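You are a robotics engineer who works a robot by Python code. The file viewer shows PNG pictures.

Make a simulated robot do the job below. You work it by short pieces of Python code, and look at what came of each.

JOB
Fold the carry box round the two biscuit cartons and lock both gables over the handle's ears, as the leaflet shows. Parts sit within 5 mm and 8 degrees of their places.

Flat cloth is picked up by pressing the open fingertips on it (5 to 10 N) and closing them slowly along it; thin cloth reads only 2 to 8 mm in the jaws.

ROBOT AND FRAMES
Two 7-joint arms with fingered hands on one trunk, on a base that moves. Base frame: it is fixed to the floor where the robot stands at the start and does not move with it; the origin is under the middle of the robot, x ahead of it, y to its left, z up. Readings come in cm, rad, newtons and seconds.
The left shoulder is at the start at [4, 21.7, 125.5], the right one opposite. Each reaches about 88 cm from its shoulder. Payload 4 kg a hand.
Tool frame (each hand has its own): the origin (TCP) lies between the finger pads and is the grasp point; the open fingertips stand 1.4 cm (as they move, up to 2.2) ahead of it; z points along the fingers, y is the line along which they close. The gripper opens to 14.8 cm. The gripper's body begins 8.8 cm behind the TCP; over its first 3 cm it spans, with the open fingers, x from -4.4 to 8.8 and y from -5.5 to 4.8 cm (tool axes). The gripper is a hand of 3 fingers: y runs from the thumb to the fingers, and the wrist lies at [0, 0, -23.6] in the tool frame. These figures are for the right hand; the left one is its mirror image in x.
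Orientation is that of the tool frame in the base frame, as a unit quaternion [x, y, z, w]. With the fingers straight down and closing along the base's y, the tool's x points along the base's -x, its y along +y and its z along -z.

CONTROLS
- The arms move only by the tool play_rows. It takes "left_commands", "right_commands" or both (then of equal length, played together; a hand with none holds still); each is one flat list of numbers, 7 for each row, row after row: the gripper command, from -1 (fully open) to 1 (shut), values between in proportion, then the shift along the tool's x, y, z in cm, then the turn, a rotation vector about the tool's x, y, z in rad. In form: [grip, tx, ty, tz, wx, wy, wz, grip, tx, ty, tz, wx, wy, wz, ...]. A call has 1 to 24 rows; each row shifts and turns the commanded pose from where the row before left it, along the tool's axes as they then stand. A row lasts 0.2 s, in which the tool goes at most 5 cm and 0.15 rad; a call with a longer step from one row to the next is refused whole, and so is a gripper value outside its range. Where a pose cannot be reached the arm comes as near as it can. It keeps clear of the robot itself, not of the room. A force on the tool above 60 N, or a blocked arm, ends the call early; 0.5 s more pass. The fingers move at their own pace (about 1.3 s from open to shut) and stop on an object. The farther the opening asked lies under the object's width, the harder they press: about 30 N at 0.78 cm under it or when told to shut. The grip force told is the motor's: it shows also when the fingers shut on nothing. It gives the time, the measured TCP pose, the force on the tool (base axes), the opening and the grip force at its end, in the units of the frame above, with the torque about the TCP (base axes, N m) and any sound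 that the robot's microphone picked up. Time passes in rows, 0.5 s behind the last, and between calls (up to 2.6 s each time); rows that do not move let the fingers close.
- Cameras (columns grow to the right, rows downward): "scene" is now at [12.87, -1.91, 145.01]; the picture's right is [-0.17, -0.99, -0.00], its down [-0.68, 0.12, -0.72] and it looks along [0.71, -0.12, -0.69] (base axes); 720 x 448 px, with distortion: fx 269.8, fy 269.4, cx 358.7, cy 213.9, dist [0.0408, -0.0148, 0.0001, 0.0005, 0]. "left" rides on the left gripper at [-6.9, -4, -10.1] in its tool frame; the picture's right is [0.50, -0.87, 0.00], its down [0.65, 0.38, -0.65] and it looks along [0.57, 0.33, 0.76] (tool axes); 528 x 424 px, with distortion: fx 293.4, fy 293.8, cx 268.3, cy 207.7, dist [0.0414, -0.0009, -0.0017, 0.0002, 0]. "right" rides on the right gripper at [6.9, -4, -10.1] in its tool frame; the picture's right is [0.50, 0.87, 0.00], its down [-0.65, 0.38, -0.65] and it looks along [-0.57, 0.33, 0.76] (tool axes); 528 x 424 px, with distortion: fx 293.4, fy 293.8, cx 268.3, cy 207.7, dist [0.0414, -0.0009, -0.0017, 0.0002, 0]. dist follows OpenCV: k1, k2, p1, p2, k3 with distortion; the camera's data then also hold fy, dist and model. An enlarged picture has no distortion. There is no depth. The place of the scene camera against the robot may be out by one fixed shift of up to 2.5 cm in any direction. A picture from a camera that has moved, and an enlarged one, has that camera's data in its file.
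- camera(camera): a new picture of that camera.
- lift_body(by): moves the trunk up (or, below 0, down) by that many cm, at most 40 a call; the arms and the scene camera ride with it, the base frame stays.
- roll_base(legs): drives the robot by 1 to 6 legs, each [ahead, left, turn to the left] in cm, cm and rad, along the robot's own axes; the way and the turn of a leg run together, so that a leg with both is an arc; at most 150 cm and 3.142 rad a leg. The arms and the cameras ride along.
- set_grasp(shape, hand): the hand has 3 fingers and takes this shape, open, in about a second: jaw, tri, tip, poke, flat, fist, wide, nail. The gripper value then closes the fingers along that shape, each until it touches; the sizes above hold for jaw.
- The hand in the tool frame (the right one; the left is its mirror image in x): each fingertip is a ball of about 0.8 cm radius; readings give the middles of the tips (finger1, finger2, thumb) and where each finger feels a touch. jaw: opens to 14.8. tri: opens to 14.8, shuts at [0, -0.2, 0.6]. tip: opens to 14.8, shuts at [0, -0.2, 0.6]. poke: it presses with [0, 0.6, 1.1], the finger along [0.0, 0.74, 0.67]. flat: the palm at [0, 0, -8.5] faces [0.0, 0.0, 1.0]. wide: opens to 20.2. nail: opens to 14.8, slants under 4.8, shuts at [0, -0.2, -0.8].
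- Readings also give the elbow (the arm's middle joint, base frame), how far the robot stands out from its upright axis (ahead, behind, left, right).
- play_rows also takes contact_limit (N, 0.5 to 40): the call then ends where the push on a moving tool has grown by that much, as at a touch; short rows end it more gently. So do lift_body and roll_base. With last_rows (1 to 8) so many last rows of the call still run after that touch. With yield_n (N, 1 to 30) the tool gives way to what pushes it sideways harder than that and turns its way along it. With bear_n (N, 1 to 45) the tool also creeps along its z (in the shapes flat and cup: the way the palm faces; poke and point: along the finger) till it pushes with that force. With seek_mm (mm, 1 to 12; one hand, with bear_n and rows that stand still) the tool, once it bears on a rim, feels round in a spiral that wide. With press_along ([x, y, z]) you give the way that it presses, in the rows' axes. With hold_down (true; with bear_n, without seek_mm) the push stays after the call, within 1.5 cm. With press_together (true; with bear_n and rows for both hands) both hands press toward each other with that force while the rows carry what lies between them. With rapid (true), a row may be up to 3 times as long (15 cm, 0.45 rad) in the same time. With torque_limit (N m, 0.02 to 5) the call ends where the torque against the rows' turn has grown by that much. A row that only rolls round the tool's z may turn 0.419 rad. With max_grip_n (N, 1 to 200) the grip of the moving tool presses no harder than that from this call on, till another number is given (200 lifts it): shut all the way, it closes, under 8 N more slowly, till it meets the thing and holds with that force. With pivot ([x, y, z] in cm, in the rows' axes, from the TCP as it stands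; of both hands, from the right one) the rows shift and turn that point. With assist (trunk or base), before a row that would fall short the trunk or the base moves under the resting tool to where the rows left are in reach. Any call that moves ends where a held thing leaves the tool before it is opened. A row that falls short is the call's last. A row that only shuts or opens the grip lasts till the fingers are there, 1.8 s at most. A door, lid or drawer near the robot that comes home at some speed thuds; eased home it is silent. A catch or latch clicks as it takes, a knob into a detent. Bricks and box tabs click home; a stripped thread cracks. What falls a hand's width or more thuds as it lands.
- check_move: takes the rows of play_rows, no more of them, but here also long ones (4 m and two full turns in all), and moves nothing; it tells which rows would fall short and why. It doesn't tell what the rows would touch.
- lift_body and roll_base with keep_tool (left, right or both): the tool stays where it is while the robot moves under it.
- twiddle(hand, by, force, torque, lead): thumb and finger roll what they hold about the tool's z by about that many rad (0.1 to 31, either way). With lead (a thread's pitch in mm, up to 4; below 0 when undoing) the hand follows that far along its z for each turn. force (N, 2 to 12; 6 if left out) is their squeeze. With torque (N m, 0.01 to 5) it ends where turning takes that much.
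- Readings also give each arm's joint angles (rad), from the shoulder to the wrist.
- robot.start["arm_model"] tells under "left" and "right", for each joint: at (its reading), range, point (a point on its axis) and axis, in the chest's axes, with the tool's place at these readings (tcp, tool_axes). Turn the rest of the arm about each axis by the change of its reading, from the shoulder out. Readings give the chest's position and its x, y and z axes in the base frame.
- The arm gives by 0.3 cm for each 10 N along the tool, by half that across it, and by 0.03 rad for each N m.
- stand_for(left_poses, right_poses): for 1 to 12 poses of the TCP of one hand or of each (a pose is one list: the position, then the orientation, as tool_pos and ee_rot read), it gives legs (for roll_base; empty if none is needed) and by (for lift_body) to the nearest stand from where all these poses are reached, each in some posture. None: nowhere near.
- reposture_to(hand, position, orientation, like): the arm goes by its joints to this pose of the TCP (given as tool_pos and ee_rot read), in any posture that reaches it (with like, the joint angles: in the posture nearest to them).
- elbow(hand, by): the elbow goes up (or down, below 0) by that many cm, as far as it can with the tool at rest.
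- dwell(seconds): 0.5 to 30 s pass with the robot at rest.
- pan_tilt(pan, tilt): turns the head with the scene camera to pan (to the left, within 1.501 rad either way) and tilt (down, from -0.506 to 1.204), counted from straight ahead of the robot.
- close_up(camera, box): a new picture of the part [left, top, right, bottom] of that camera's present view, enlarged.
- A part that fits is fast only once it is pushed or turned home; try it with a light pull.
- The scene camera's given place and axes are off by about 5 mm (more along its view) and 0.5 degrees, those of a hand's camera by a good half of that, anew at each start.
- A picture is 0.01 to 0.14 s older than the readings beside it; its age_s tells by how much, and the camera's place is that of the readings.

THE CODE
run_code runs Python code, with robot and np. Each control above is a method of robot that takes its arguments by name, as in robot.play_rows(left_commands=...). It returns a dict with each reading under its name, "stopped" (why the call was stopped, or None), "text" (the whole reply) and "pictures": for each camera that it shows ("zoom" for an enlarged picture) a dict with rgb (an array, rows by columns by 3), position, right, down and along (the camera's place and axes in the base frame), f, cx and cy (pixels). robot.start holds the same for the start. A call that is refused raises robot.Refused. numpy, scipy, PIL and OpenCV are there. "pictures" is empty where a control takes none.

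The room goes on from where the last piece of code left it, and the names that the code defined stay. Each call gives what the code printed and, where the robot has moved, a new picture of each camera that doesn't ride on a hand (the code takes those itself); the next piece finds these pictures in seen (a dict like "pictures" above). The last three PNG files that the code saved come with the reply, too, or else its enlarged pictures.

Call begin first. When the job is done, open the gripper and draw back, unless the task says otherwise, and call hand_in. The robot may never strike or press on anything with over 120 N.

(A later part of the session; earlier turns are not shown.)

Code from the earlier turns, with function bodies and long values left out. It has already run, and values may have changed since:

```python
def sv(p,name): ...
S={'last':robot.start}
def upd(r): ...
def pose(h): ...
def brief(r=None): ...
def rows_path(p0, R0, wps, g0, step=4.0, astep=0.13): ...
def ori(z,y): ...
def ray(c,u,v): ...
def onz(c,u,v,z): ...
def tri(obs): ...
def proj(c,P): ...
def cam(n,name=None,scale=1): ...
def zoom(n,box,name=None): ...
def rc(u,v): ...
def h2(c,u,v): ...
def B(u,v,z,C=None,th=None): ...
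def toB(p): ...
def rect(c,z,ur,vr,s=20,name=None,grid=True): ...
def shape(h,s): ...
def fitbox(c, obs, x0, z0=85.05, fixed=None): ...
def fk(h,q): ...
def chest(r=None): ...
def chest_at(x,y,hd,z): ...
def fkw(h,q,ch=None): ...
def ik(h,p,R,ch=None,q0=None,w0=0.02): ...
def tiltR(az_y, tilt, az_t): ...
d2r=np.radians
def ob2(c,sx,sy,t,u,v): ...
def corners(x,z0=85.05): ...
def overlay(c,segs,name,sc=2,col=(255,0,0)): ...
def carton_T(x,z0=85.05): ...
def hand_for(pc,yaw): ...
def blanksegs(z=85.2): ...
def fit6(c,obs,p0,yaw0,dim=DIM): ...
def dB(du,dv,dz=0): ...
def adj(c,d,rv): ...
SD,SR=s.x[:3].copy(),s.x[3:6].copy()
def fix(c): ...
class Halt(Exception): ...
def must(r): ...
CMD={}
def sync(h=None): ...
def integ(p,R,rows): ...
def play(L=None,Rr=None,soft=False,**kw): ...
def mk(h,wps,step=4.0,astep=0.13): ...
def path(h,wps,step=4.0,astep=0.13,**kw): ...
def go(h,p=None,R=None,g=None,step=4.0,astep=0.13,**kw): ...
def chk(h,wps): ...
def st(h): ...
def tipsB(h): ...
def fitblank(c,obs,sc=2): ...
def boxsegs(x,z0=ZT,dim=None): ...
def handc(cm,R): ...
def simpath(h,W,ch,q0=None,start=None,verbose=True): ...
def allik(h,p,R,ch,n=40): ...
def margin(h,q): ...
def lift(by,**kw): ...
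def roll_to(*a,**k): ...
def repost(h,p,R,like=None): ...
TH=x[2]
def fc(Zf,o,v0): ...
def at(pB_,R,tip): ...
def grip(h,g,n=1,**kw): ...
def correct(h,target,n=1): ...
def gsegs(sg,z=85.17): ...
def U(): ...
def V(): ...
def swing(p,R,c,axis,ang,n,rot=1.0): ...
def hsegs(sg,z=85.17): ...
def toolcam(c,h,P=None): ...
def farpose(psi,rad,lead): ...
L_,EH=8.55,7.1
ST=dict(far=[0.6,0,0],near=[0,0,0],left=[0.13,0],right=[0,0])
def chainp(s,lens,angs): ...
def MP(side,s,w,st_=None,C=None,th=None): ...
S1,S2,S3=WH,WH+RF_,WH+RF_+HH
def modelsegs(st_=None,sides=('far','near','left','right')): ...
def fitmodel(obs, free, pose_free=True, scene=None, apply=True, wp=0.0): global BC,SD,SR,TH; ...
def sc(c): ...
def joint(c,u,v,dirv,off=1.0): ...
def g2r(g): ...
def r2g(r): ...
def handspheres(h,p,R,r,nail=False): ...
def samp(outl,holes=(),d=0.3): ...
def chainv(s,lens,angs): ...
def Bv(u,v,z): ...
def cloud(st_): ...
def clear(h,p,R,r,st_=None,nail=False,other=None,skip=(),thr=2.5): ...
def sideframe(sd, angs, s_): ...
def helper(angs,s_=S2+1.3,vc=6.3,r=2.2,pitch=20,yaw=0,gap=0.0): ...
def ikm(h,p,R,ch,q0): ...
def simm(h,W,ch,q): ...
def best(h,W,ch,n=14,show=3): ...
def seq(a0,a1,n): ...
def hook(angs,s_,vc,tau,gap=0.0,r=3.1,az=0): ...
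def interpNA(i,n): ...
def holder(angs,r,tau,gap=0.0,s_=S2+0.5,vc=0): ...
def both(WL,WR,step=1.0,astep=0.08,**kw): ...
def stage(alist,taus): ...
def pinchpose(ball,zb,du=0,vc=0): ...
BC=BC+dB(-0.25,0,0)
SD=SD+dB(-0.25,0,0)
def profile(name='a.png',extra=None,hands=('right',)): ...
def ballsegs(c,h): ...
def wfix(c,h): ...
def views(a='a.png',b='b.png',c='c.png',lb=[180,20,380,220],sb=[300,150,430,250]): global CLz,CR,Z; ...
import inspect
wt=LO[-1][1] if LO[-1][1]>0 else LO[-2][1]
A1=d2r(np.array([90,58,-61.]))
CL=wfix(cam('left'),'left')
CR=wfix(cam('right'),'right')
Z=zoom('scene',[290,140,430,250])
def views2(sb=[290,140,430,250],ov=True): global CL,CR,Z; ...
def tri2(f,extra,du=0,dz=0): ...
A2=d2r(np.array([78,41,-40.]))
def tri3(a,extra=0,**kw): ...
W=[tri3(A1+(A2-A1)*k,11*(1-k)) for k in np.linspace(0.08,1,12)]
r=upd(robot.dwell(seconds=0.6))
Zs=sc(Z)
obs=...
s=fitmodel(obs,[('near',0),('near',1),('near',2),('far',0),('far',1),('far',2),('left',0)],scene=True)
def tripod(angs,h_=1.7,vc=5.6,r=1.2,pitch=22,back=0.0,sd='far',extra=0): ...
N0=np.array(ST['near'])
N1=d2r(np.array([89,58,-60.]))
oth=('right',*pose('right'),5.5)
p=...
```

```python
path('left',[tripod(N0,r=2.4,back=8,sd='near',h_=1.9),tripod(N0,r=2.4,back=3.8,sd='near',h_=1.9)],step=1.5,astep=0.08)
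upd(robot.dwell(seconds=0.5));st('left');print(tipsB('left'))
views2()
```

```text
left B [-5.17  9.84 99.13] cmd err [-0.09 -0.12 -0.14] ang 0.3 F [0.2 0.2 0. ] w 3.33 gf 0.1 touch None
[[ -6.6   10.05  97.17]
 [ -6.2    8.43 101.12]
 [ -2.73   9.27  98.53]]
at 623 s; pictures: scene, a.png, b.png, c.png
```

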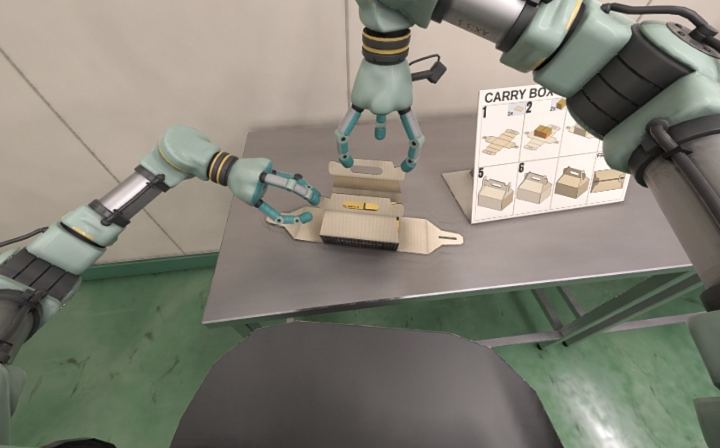

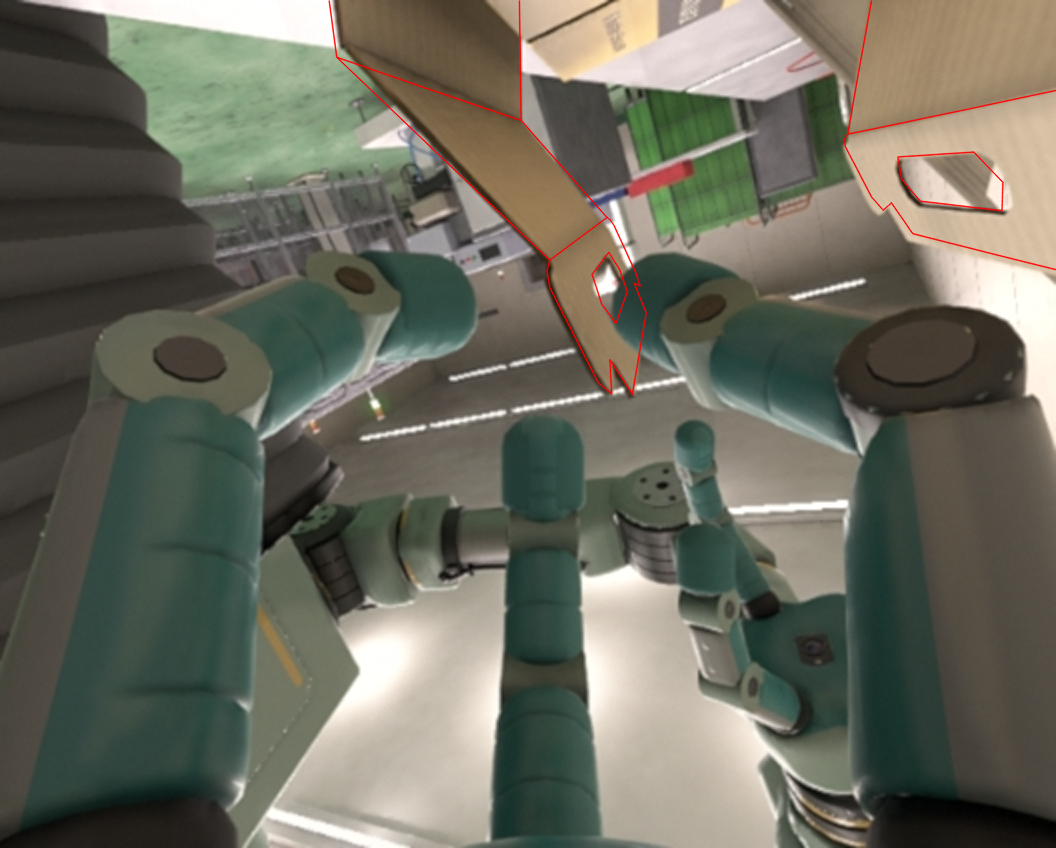

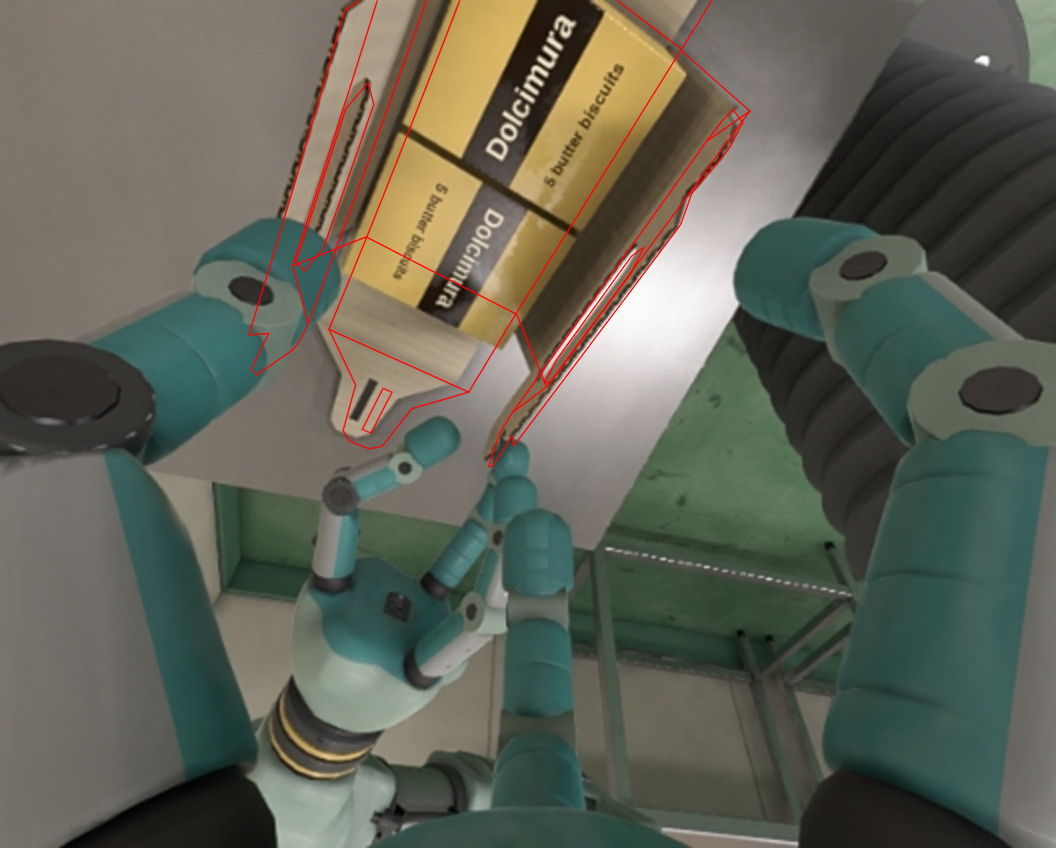

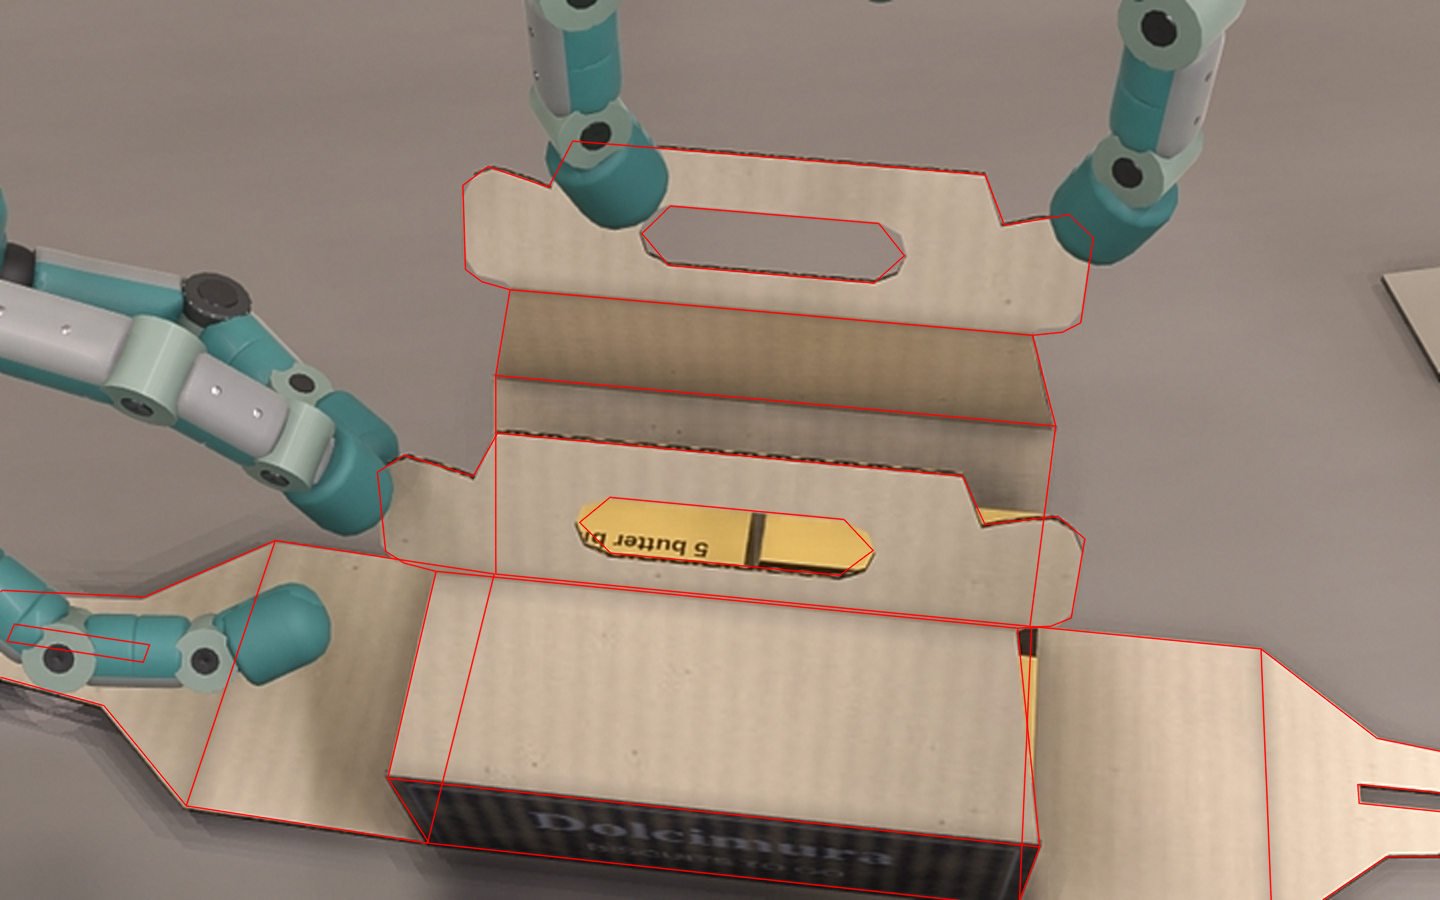

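```python
T=lambda a,**k: tripod(a,sd='near',**{'h_':1.85,'r':0.9,**k})
path('left',[T(N0,r=2.2,h_=2.1)],step=0.5,contact_limit=3)
path('left',[(*T(N0,h_=1.95),0.75)],max_grip_n=22)
grip('left',1.0,1,max_grip_n=22)
upd(robot.dwell(seconds=1.0));st('left');print(tipsB('left'))
assert S['last']['left_grip_width']>0.15
W=[T(N0+(N1-N0)*f,extra=-11*min(1,f*1.4)) for f in np.linspace(0.05,1,20)]
path('left',W,max_grip_n=30)
r=upd(robot.dwell(seconds=0.6));st('left');print(tipsB('left'),r['left_moment'])
ST['near']=list(N1)
views2()
```

```text
left B [-4.69  5.96 99.11] cmd err [ 0.02 -0.2  -0.15] ang 0.2 F [-0.07 -0.7  -0.23] w 0.28 gf 21.9 touch [[-0.18, 0.1, 0.46], None, [0.05, -0.23, 0.46]]
[[-5.15  5.64 98.47]
 [-5.05  5.34 99.6 ]
 [-3.94  5.5  98.82]]
left B [-0.63  6.04 97.43] cmd err [-0.   -0.11  0.03] ang 0.5 F [-0.35  0.37  4.85] w 0.28 gf 30.2 touch [[-2.15, 1.14, -0.3], None, [0.13, -0.45, 0.48]]
[[-1.13  5.73 97.02]
 [-1.05  5.38 97.84]
 [ 0.17  5.59 97.44]] [0.18, 0.13, -0.01]
at 634 s; pictures: scene, a.png, b.png, c.png
```

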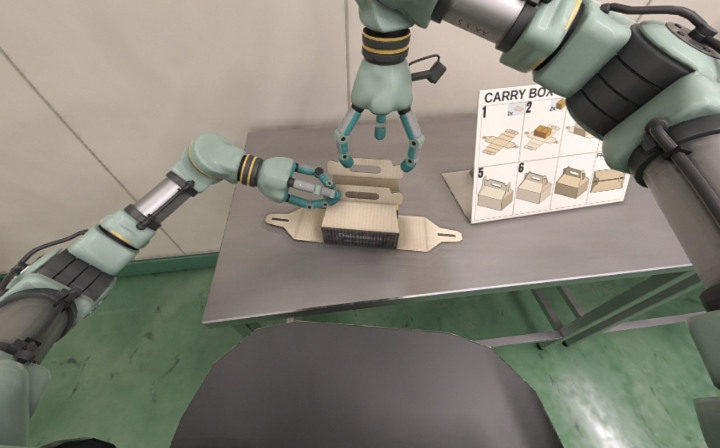

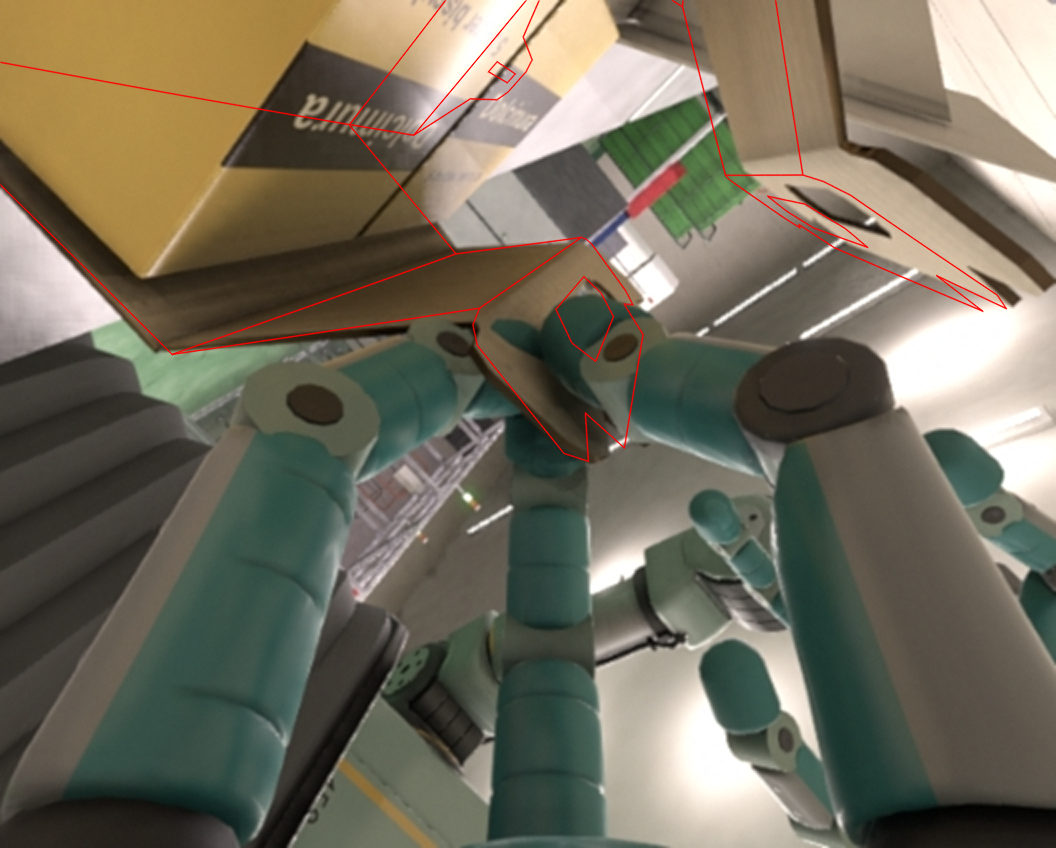

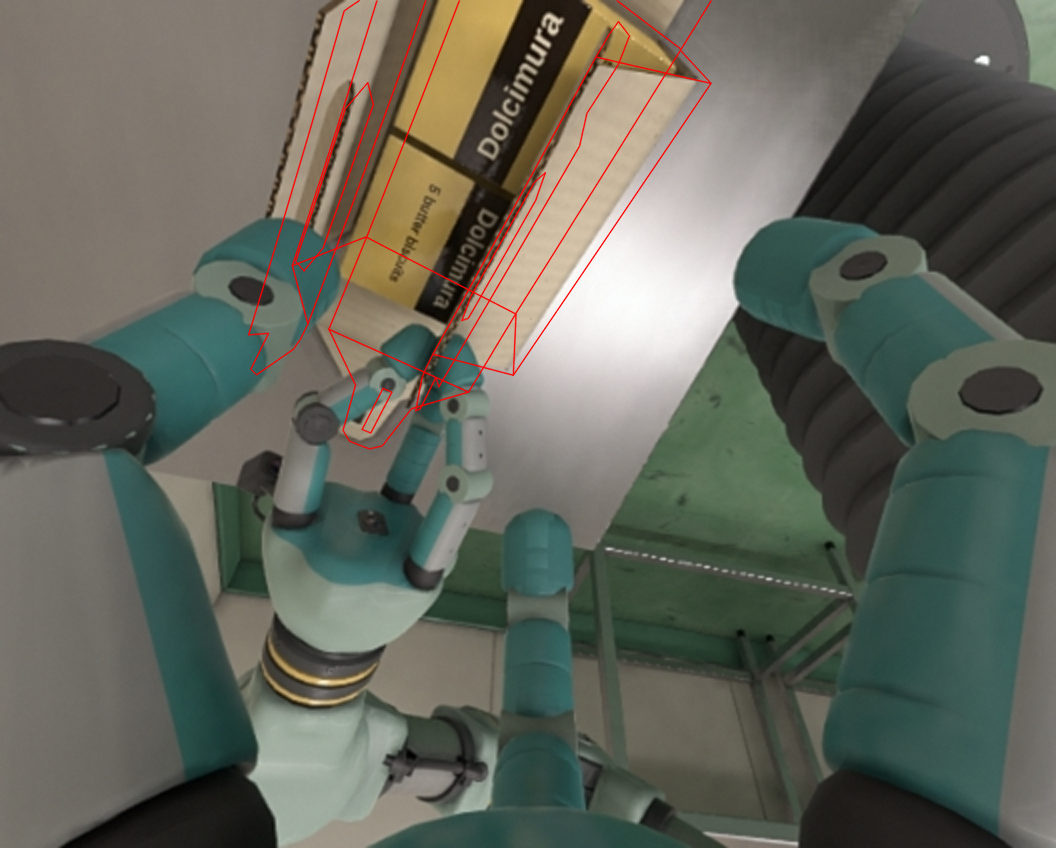

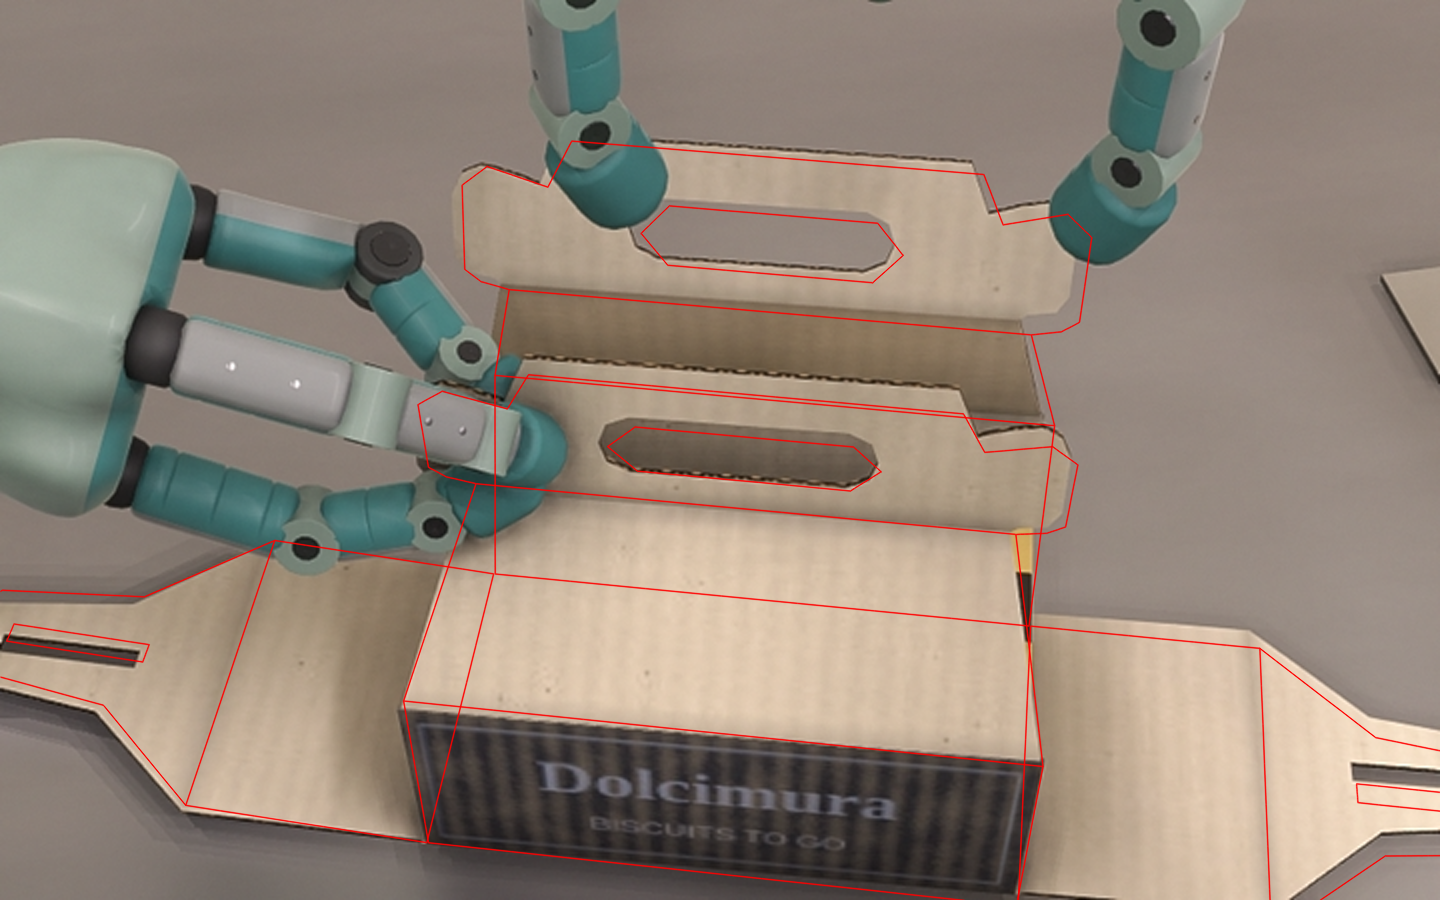

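```python
N2=d2r(np.array([72,45,-34.]))
W=[T(N1+(N2-N1)*k,extra=-11*(1-k)) for k in np.linspace(0.07,1,14)]
path('left',W)
r=upd(robot.dwell(seconds=0.5));st('left');print(r['left_moment'])
path('left',[(*T(N2,r=1.4),r2g(2.2))]);grip('left',r2g(2.2),3)
path('left',[T(N2,r=2.0,back=5),T(N2,r=2.0,back=9)],step=1.0)
ST['near']=list(N2)
# viewing pose: thumb side out, camera on the box's middle plane
Rv=tripod(d2r(np.array([90,58,-58.])),pitch=30)[1]
go('left',B(-3.5,17.5,101),Rv,g=r2g(6.5),step=1.5)
upd(robot.dwell(seconds=0.6));st('left')
views2()
```

```text
left B [-5.18  6.17 98.97] cmd err [-0.11  0.01 -0.19] ang 0.3 F [-0.24 -0.01 -0.29] w 0.27 gf 29.2 touch [None, None, [0.08, -0.33, 0.52]]
[-0.02, -0.03, 0.0]
left B [ -3.48  17.46 100.82] cmd err [ 0.02 -0.04 -0.18] ang 0.4 F [-0.28  0.08  0.2 ] w 11.22 gf 0.0 touch None
at 643 s; pictures: scene, a.png, b.png, c.png
```

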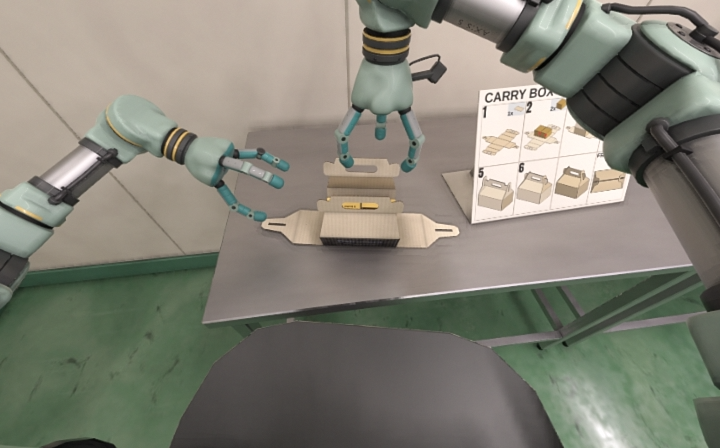

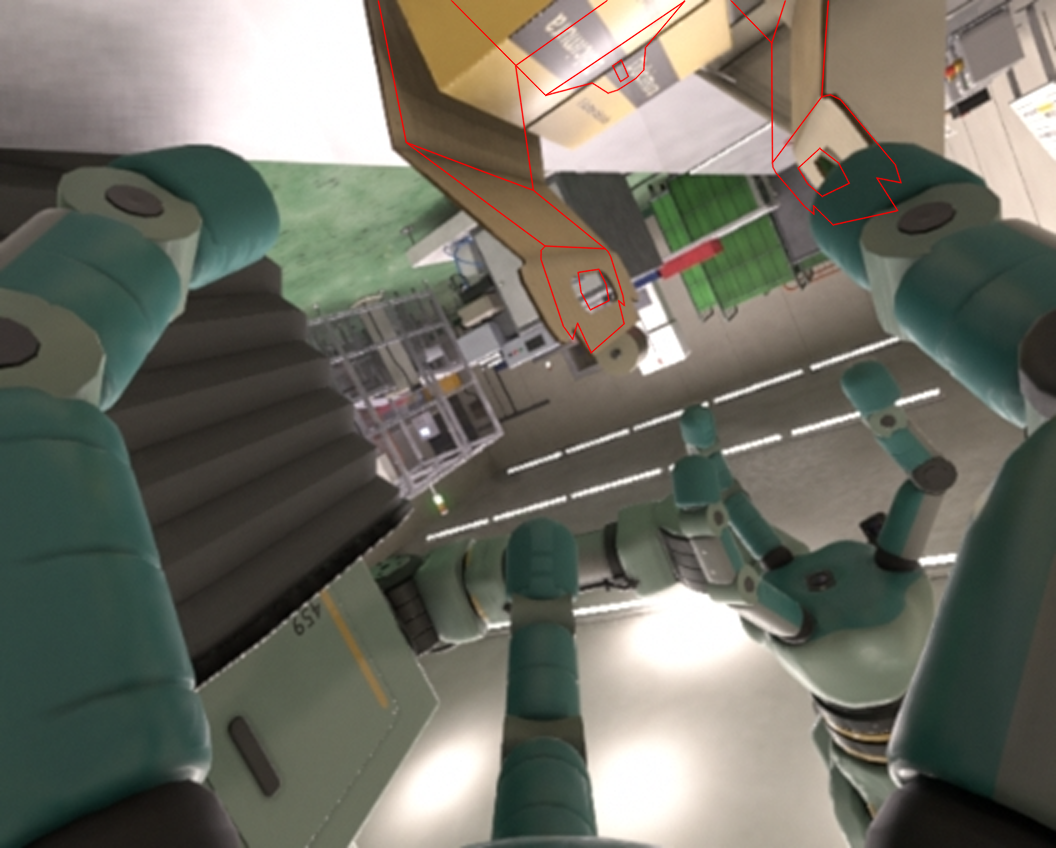

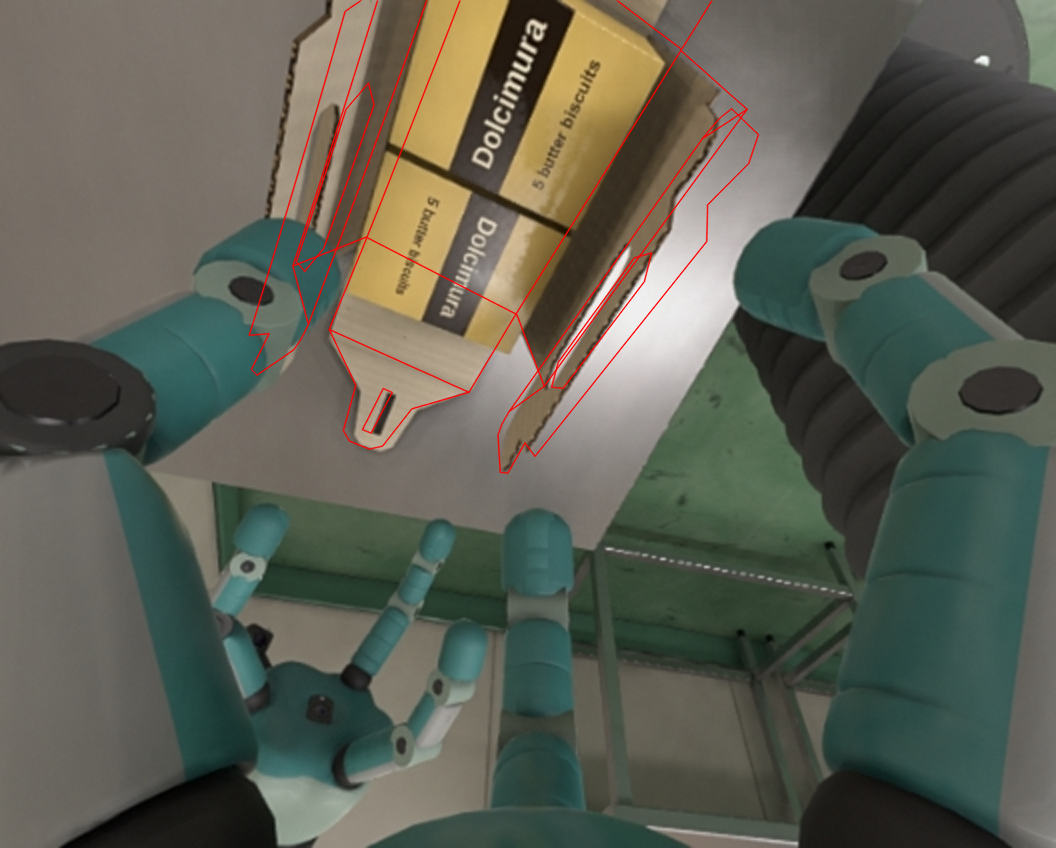

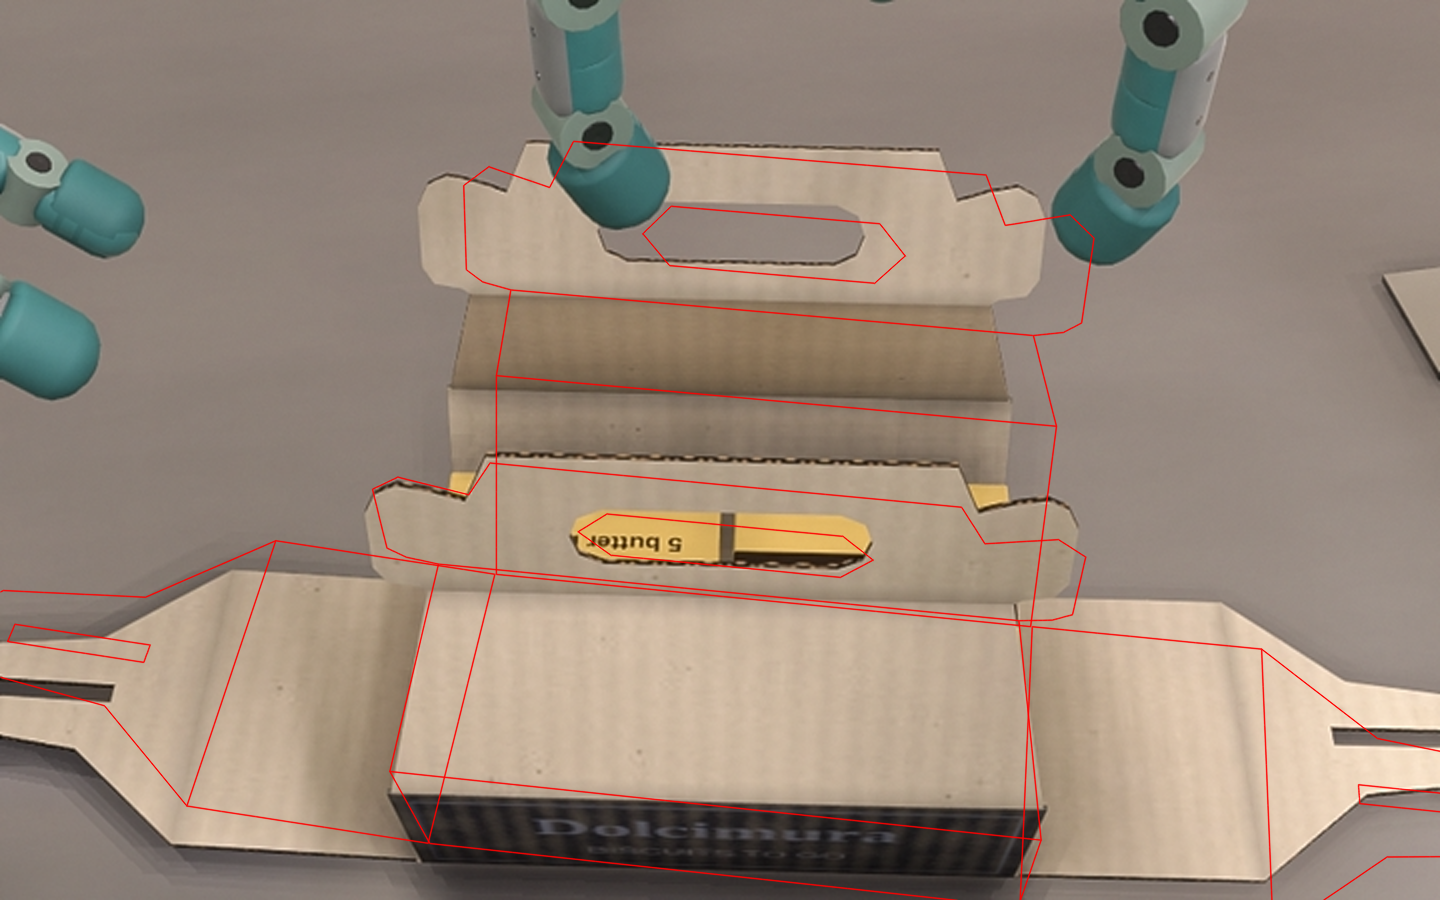

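```python
Zs=sc(Z)
obs=[(Zs,'near',0,8.5,421,862),(Zs,'near',0,-8.5,1017,877),(Zs,'near',S1,8.45,388,791),(Zs,'near',S1,-8.45,1047,807),(Zs,'near',S2,-7.2,1015,605),(Zs,'near',S3,wt,486,454),(Zs,'near',S3,-wt,958,465),(Zs,'near',16.12,6.1,465,499),(Zs,'near',16.12,-6.1,979,510),
(Zs,'far',S3,-wt,939,150),(Zs,'far',S3,wt,527,142),(Zs,'far',16.12,-6.1,957,200),(Zs,'far',16.12,6.1,507,191),(Zs,'far',S2,7.2,470,295),(Zs,'far',S2,-7.2,992,305),(Zs,'far',S1,8.45,449,387),(Zs,'far',S1,-8.45,1011,399),
(Zs,'left',EH,5.16,232,571),(Zs,'left',EH,-5.16,173,845),(Zs,'right',EH,5.16,1221,602),(Zs,'right',EH,-5.16,1265,880),(Zs,'right',EH+2.68,0.34,1332,728),(Zs,'left',EH+2.68,0.34,113,685),
(CL,'far',S2,7.2,826,95),(CL,'far',S2,-7.2,790,140),(CL,'near',S3,wt,589,353),(CL,'near',S1,8.45,392,149),(CL,'near',S1,-8.45,543,172),(CL,'near',S2,7.2,524,262),
(CR,'far',S3,-wt,296,42),(CR,'near',S3,wt,528,452),(CR,'near',S3,-wt,671,227),(CR,'left',EH,-5.16,474,391),(CR,'left',EH,5.16,329,337),(CR,'left',EH+2.68,0,392,394),(CR,'left',EH+6.89,0,378,433)]
s=fitmodel(obs,[('near',0),('near',1),('near',2),('far',0),('far',1),('far',2),('left',0)],scene=True)
print(np.round(s.fun[:2*len(obs)].reshape(-1,2),1).tolist())
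for sd in('near','far'): print(sd,[toB(MP(sd,x,0))[[0,2]] for x in (S1,S2,S3)])
print(BC,tipsB('right'))
c0=robot.start['pictures']['scene'];overlay(c0,modelsegs({'far':[0,0,0],'near':[0,0,0],'left':[0,0],'right':[0,0]}),'a.png',sc=2)
```

```text
dpose [0.69 0.63] 4.75 TH -7.13 {'far': [71.8, 39.5, -36.0], 'near': [68.5, 42.9, -17.3], 'left': [2.7, 0.0], 'right': [0.0, 0.0]} res 4.2 ('scene', array([-0.94,  0.69, -1.86]), array([-0.11,  0.42, -0.82]))
[[0.3, -2.9], [-1.3, -2.7], [0.1, 2.6], [-0.5, 3.0], [0.3, 0.1], [-0.5, -0.4], [0.8, -0.4], [-1.9, -1.1], [1.7, -0.6], [0.4, 0.5], [-0.4, 0.2], [1.8, -0.1], [-1.6, -0.5], [-0.6, 0.2], [0.1, 0.9], [0.1, -0.2], [0.1, 0.1], [0.4, 1.2], [-0.6, -0.9], [0.1, 1.1], [0.2, -1.0], [-1.1, -0.3], [2.0, 1.4], [-0.6, -1.7], [3.1, 4.2], [3.3, 0.2], [2.1, -2.4], [1.4, 3.5], [1.1, -1.9], [0.6, -1.5], [0.0, 3.3], [1.8, 2.1], [0.5, 1.7], [2.6, 2.5], [2.0, 1.5], [1.0, 2.1]]
near [array([-7.72, 91.65]), array([-5.53, 97.22]), array([ -5.2 , 101.73])]
far [array([ 7.34, 91.78]), array([ 5.16, 97.36]), array([  6.3 , 101.73])]
[ 66.66 -12.77  85.2 ] [[ -4.91  -7.73 108.86]
 [ -4.25   1.65 108.84]
 [  3.7   -3.63 108.77]]
at 643 s; pictures: a.png
```

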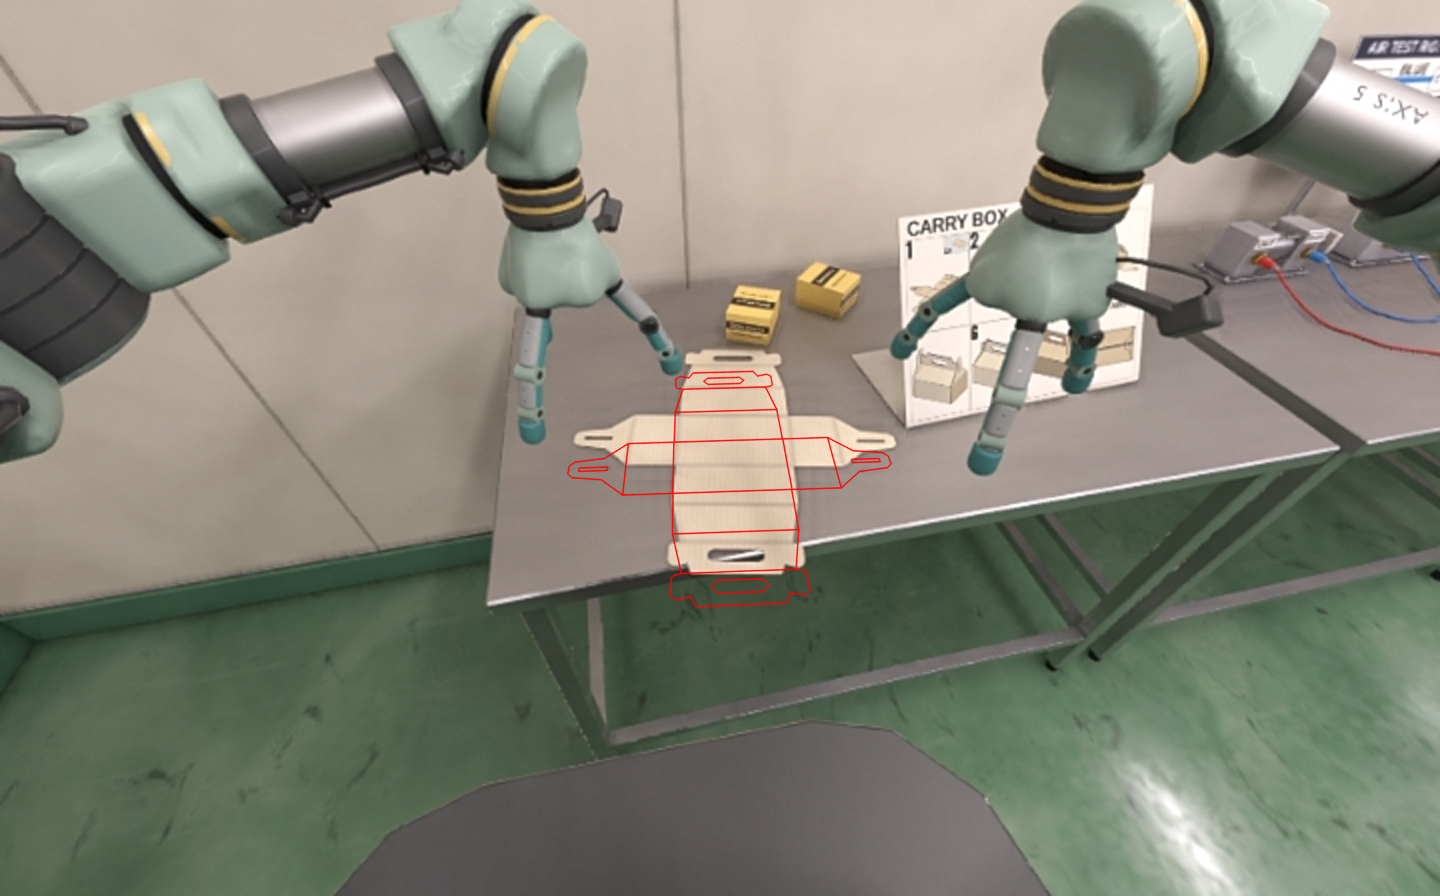

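```python
RV=tiltR(TH+np.pi,0,0)
RotC=type(RV)
def cage(ut,zt,tilt,r=7.8,vc=0):
    R=RotC.from_rotvec(V()*d2r(tilt))*RV
    return B(ut,vc,zt)-R.apply([0,-r,0.6]),R,r2g(r)
for a in [(7.9,105,10),(7.9,101.0,10),(4.7,101.0,10),(4.8,99.8,0),(5.8,97.8,0)]:
    p,R,g=cage(*a);print(a,toB(p),[toB(p+R.apply(t)) for t in([6.75,3.9,.6],[-6.75,3.9,.6])],clear('right',p,R,7.8,other=('left',*pose('left'),6.5)))
print(chk('right',[cage(7.9,107,10),cage(7.9,101,10),cage(4.7,101,10),cage(5.8,97.8,0)]))
c0f=adj(c0,SD,SR)
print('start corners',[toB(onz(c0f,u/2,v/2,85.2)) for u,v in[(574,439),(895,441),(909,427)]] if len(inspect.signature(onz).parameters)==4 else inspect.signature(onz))
```

```text
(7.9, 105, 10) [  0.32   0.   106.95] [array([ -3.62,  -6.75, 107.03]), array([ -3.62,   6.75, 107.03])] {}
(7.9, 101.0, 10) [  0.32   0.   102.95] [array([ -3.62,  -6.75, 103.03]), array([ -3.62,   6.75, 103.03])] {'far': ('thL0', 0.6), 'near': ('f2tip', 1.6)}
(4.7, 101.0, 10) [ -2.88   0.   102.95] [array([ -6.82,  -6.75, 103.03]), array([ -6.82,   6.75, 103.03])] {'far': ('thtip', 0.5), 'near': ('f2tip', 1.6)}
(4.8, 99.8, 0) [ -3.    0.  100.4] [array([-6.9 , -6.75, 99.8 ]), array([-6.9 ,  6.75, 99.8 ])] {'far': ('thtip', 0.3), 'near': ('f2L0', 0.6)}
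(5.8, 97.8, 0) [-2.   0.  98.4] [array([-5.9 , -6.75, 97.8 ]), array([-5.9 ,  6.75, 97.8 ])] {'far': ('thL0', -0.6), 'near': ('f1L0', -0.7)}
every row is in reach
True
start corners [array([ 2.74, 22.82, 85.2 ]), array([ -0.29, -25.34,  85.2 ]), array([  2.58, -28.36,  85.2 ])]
at 643 s; pictures: scene
```

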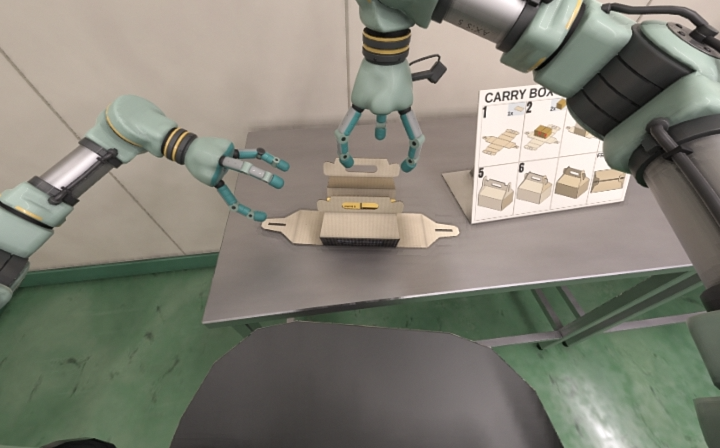

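```python
path('right',[cage(7.9,106.5,10)],step=1.5)
path('right',[cage(7.9,101.0,10)],step=1.0,contact_limit=3)
path('right',[cage(4.7,101.0,10)],step=0.4)
path('right',[cage(4.8,100.0,2)],step=0.5,astep=0.04)
upd(robot.dwell(seconds=0.5));st('right');print(tipsB('right'))
views2(ov=False)
```

```text
right B [ -3.07   0.03 100.78] cmd err [-0.1   0.03 -0.09] ang 0.2 F [0.07 0.11 0.3 ] w 14.02 gf 0.1 touch None
[[ -6.92  -6.78 100.37]
 [ -6.99   6.83 100.31]
 [  4.75   0.07  99.85]]
at 651 s; pictures: scene, a.png, b.png, c.png
```

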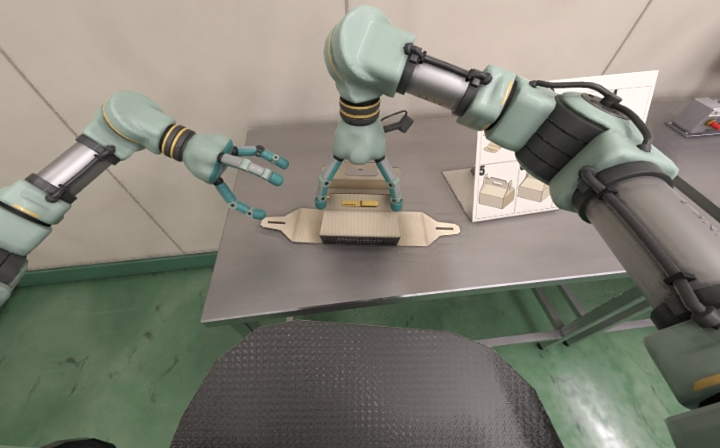

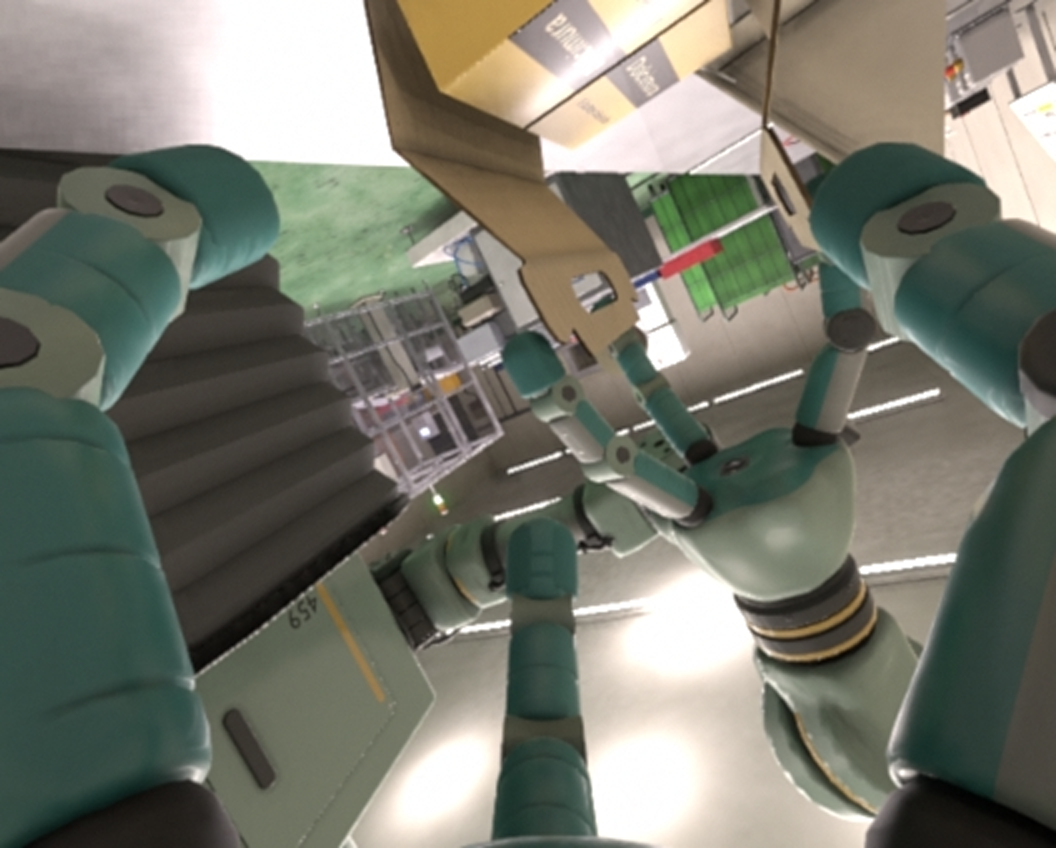

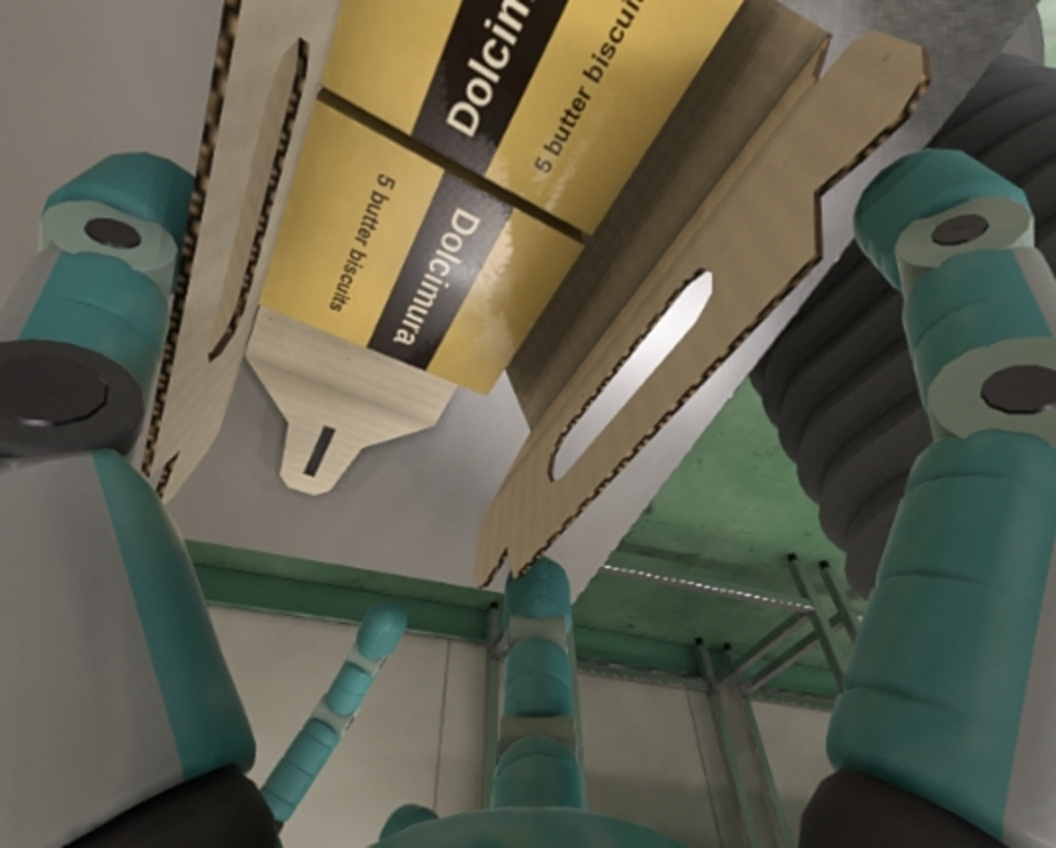

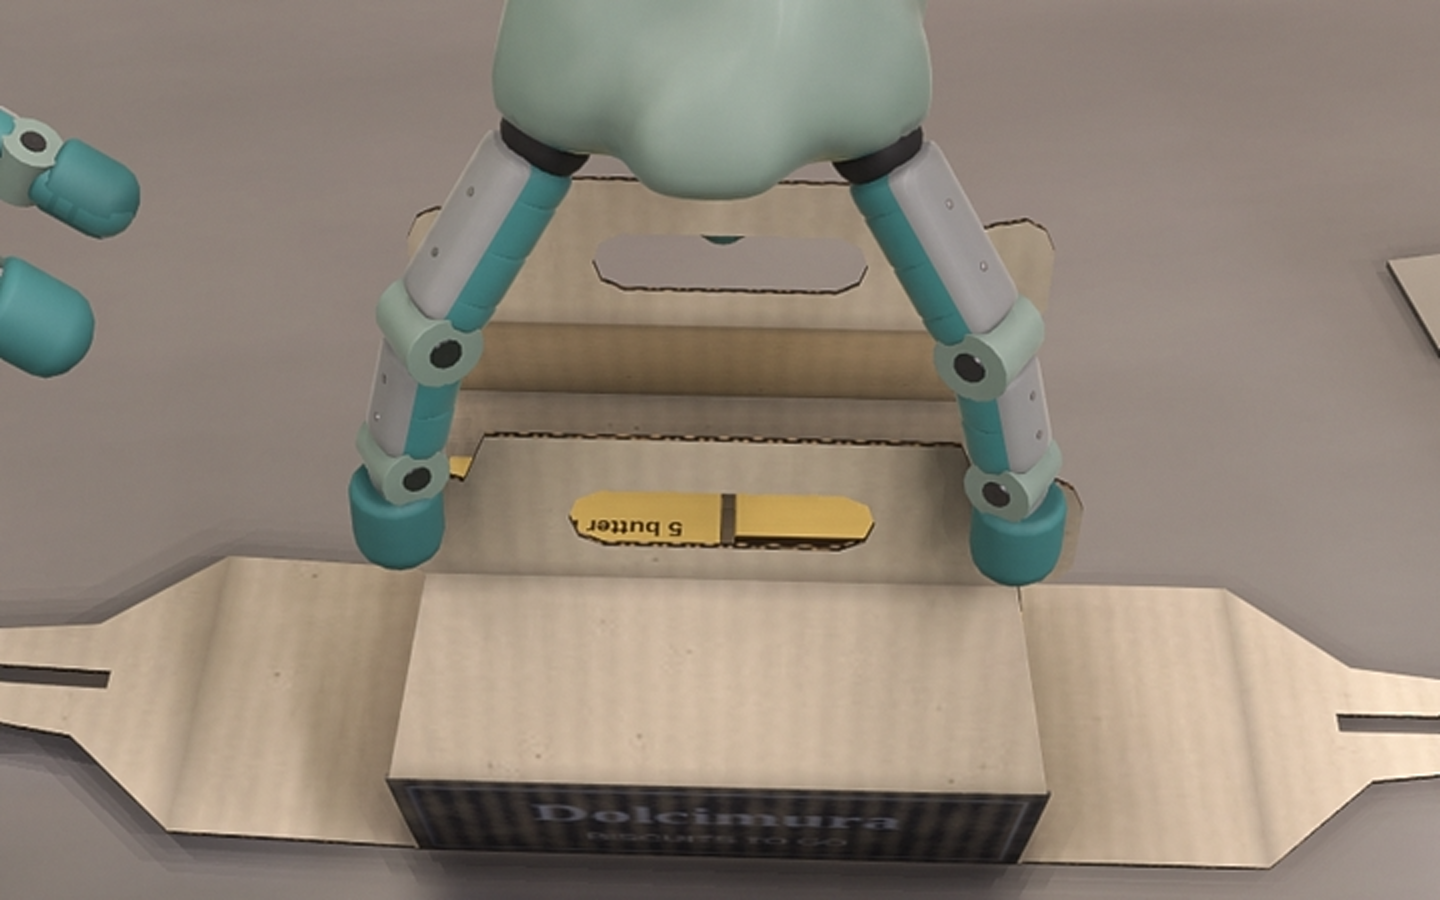

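```python
path('right',[cage(5.0,98.6,0),cage(5.7,97.5,0)],step=0.4,astep=0.04)
upd(robot.dwell(seconds=0.5));st('right');print(tipsB('right'))
W=[(B(-r_/4-0.1,0,98.1),RV,r2g(r_)) for r_ in np.linspace(7.5,4.0,12)]
path('right',W,max_grip_n=4)
upd(robot.dwell(seconds=0.5));st('right');print(tipsB('right'))
views2(ov=False)
```

```text
right B [-2.14  0.03 98.13] cmd err [-0.04  0.03  0.03] ang 0.3 F [-0.13 -0.17 -0.19] w 14.03 gf 0.1 touch None
[[-5.97 -6.79 97.6 ]
 [-6.04  6.82 97.51]
 [ 5.71  0.06 97.48]]
right B [-1.07  0.07 98.01] cmd err [ 0.03  0.07 -0.09] ang 0.3 F [-0.02 -0.17  0.  ] w 5.76 gf 1.1 touch [None, [-3.18, 1.31, 1.45], [0.07, -2.8, 0.51]]
[[-2.77 -2.79 97.47]
 [-2.86  3.04 97.46]
 [ 2.46  0.06 97.49]]
at 658 s; pictures: scene, a.png, b.png, c.png
```

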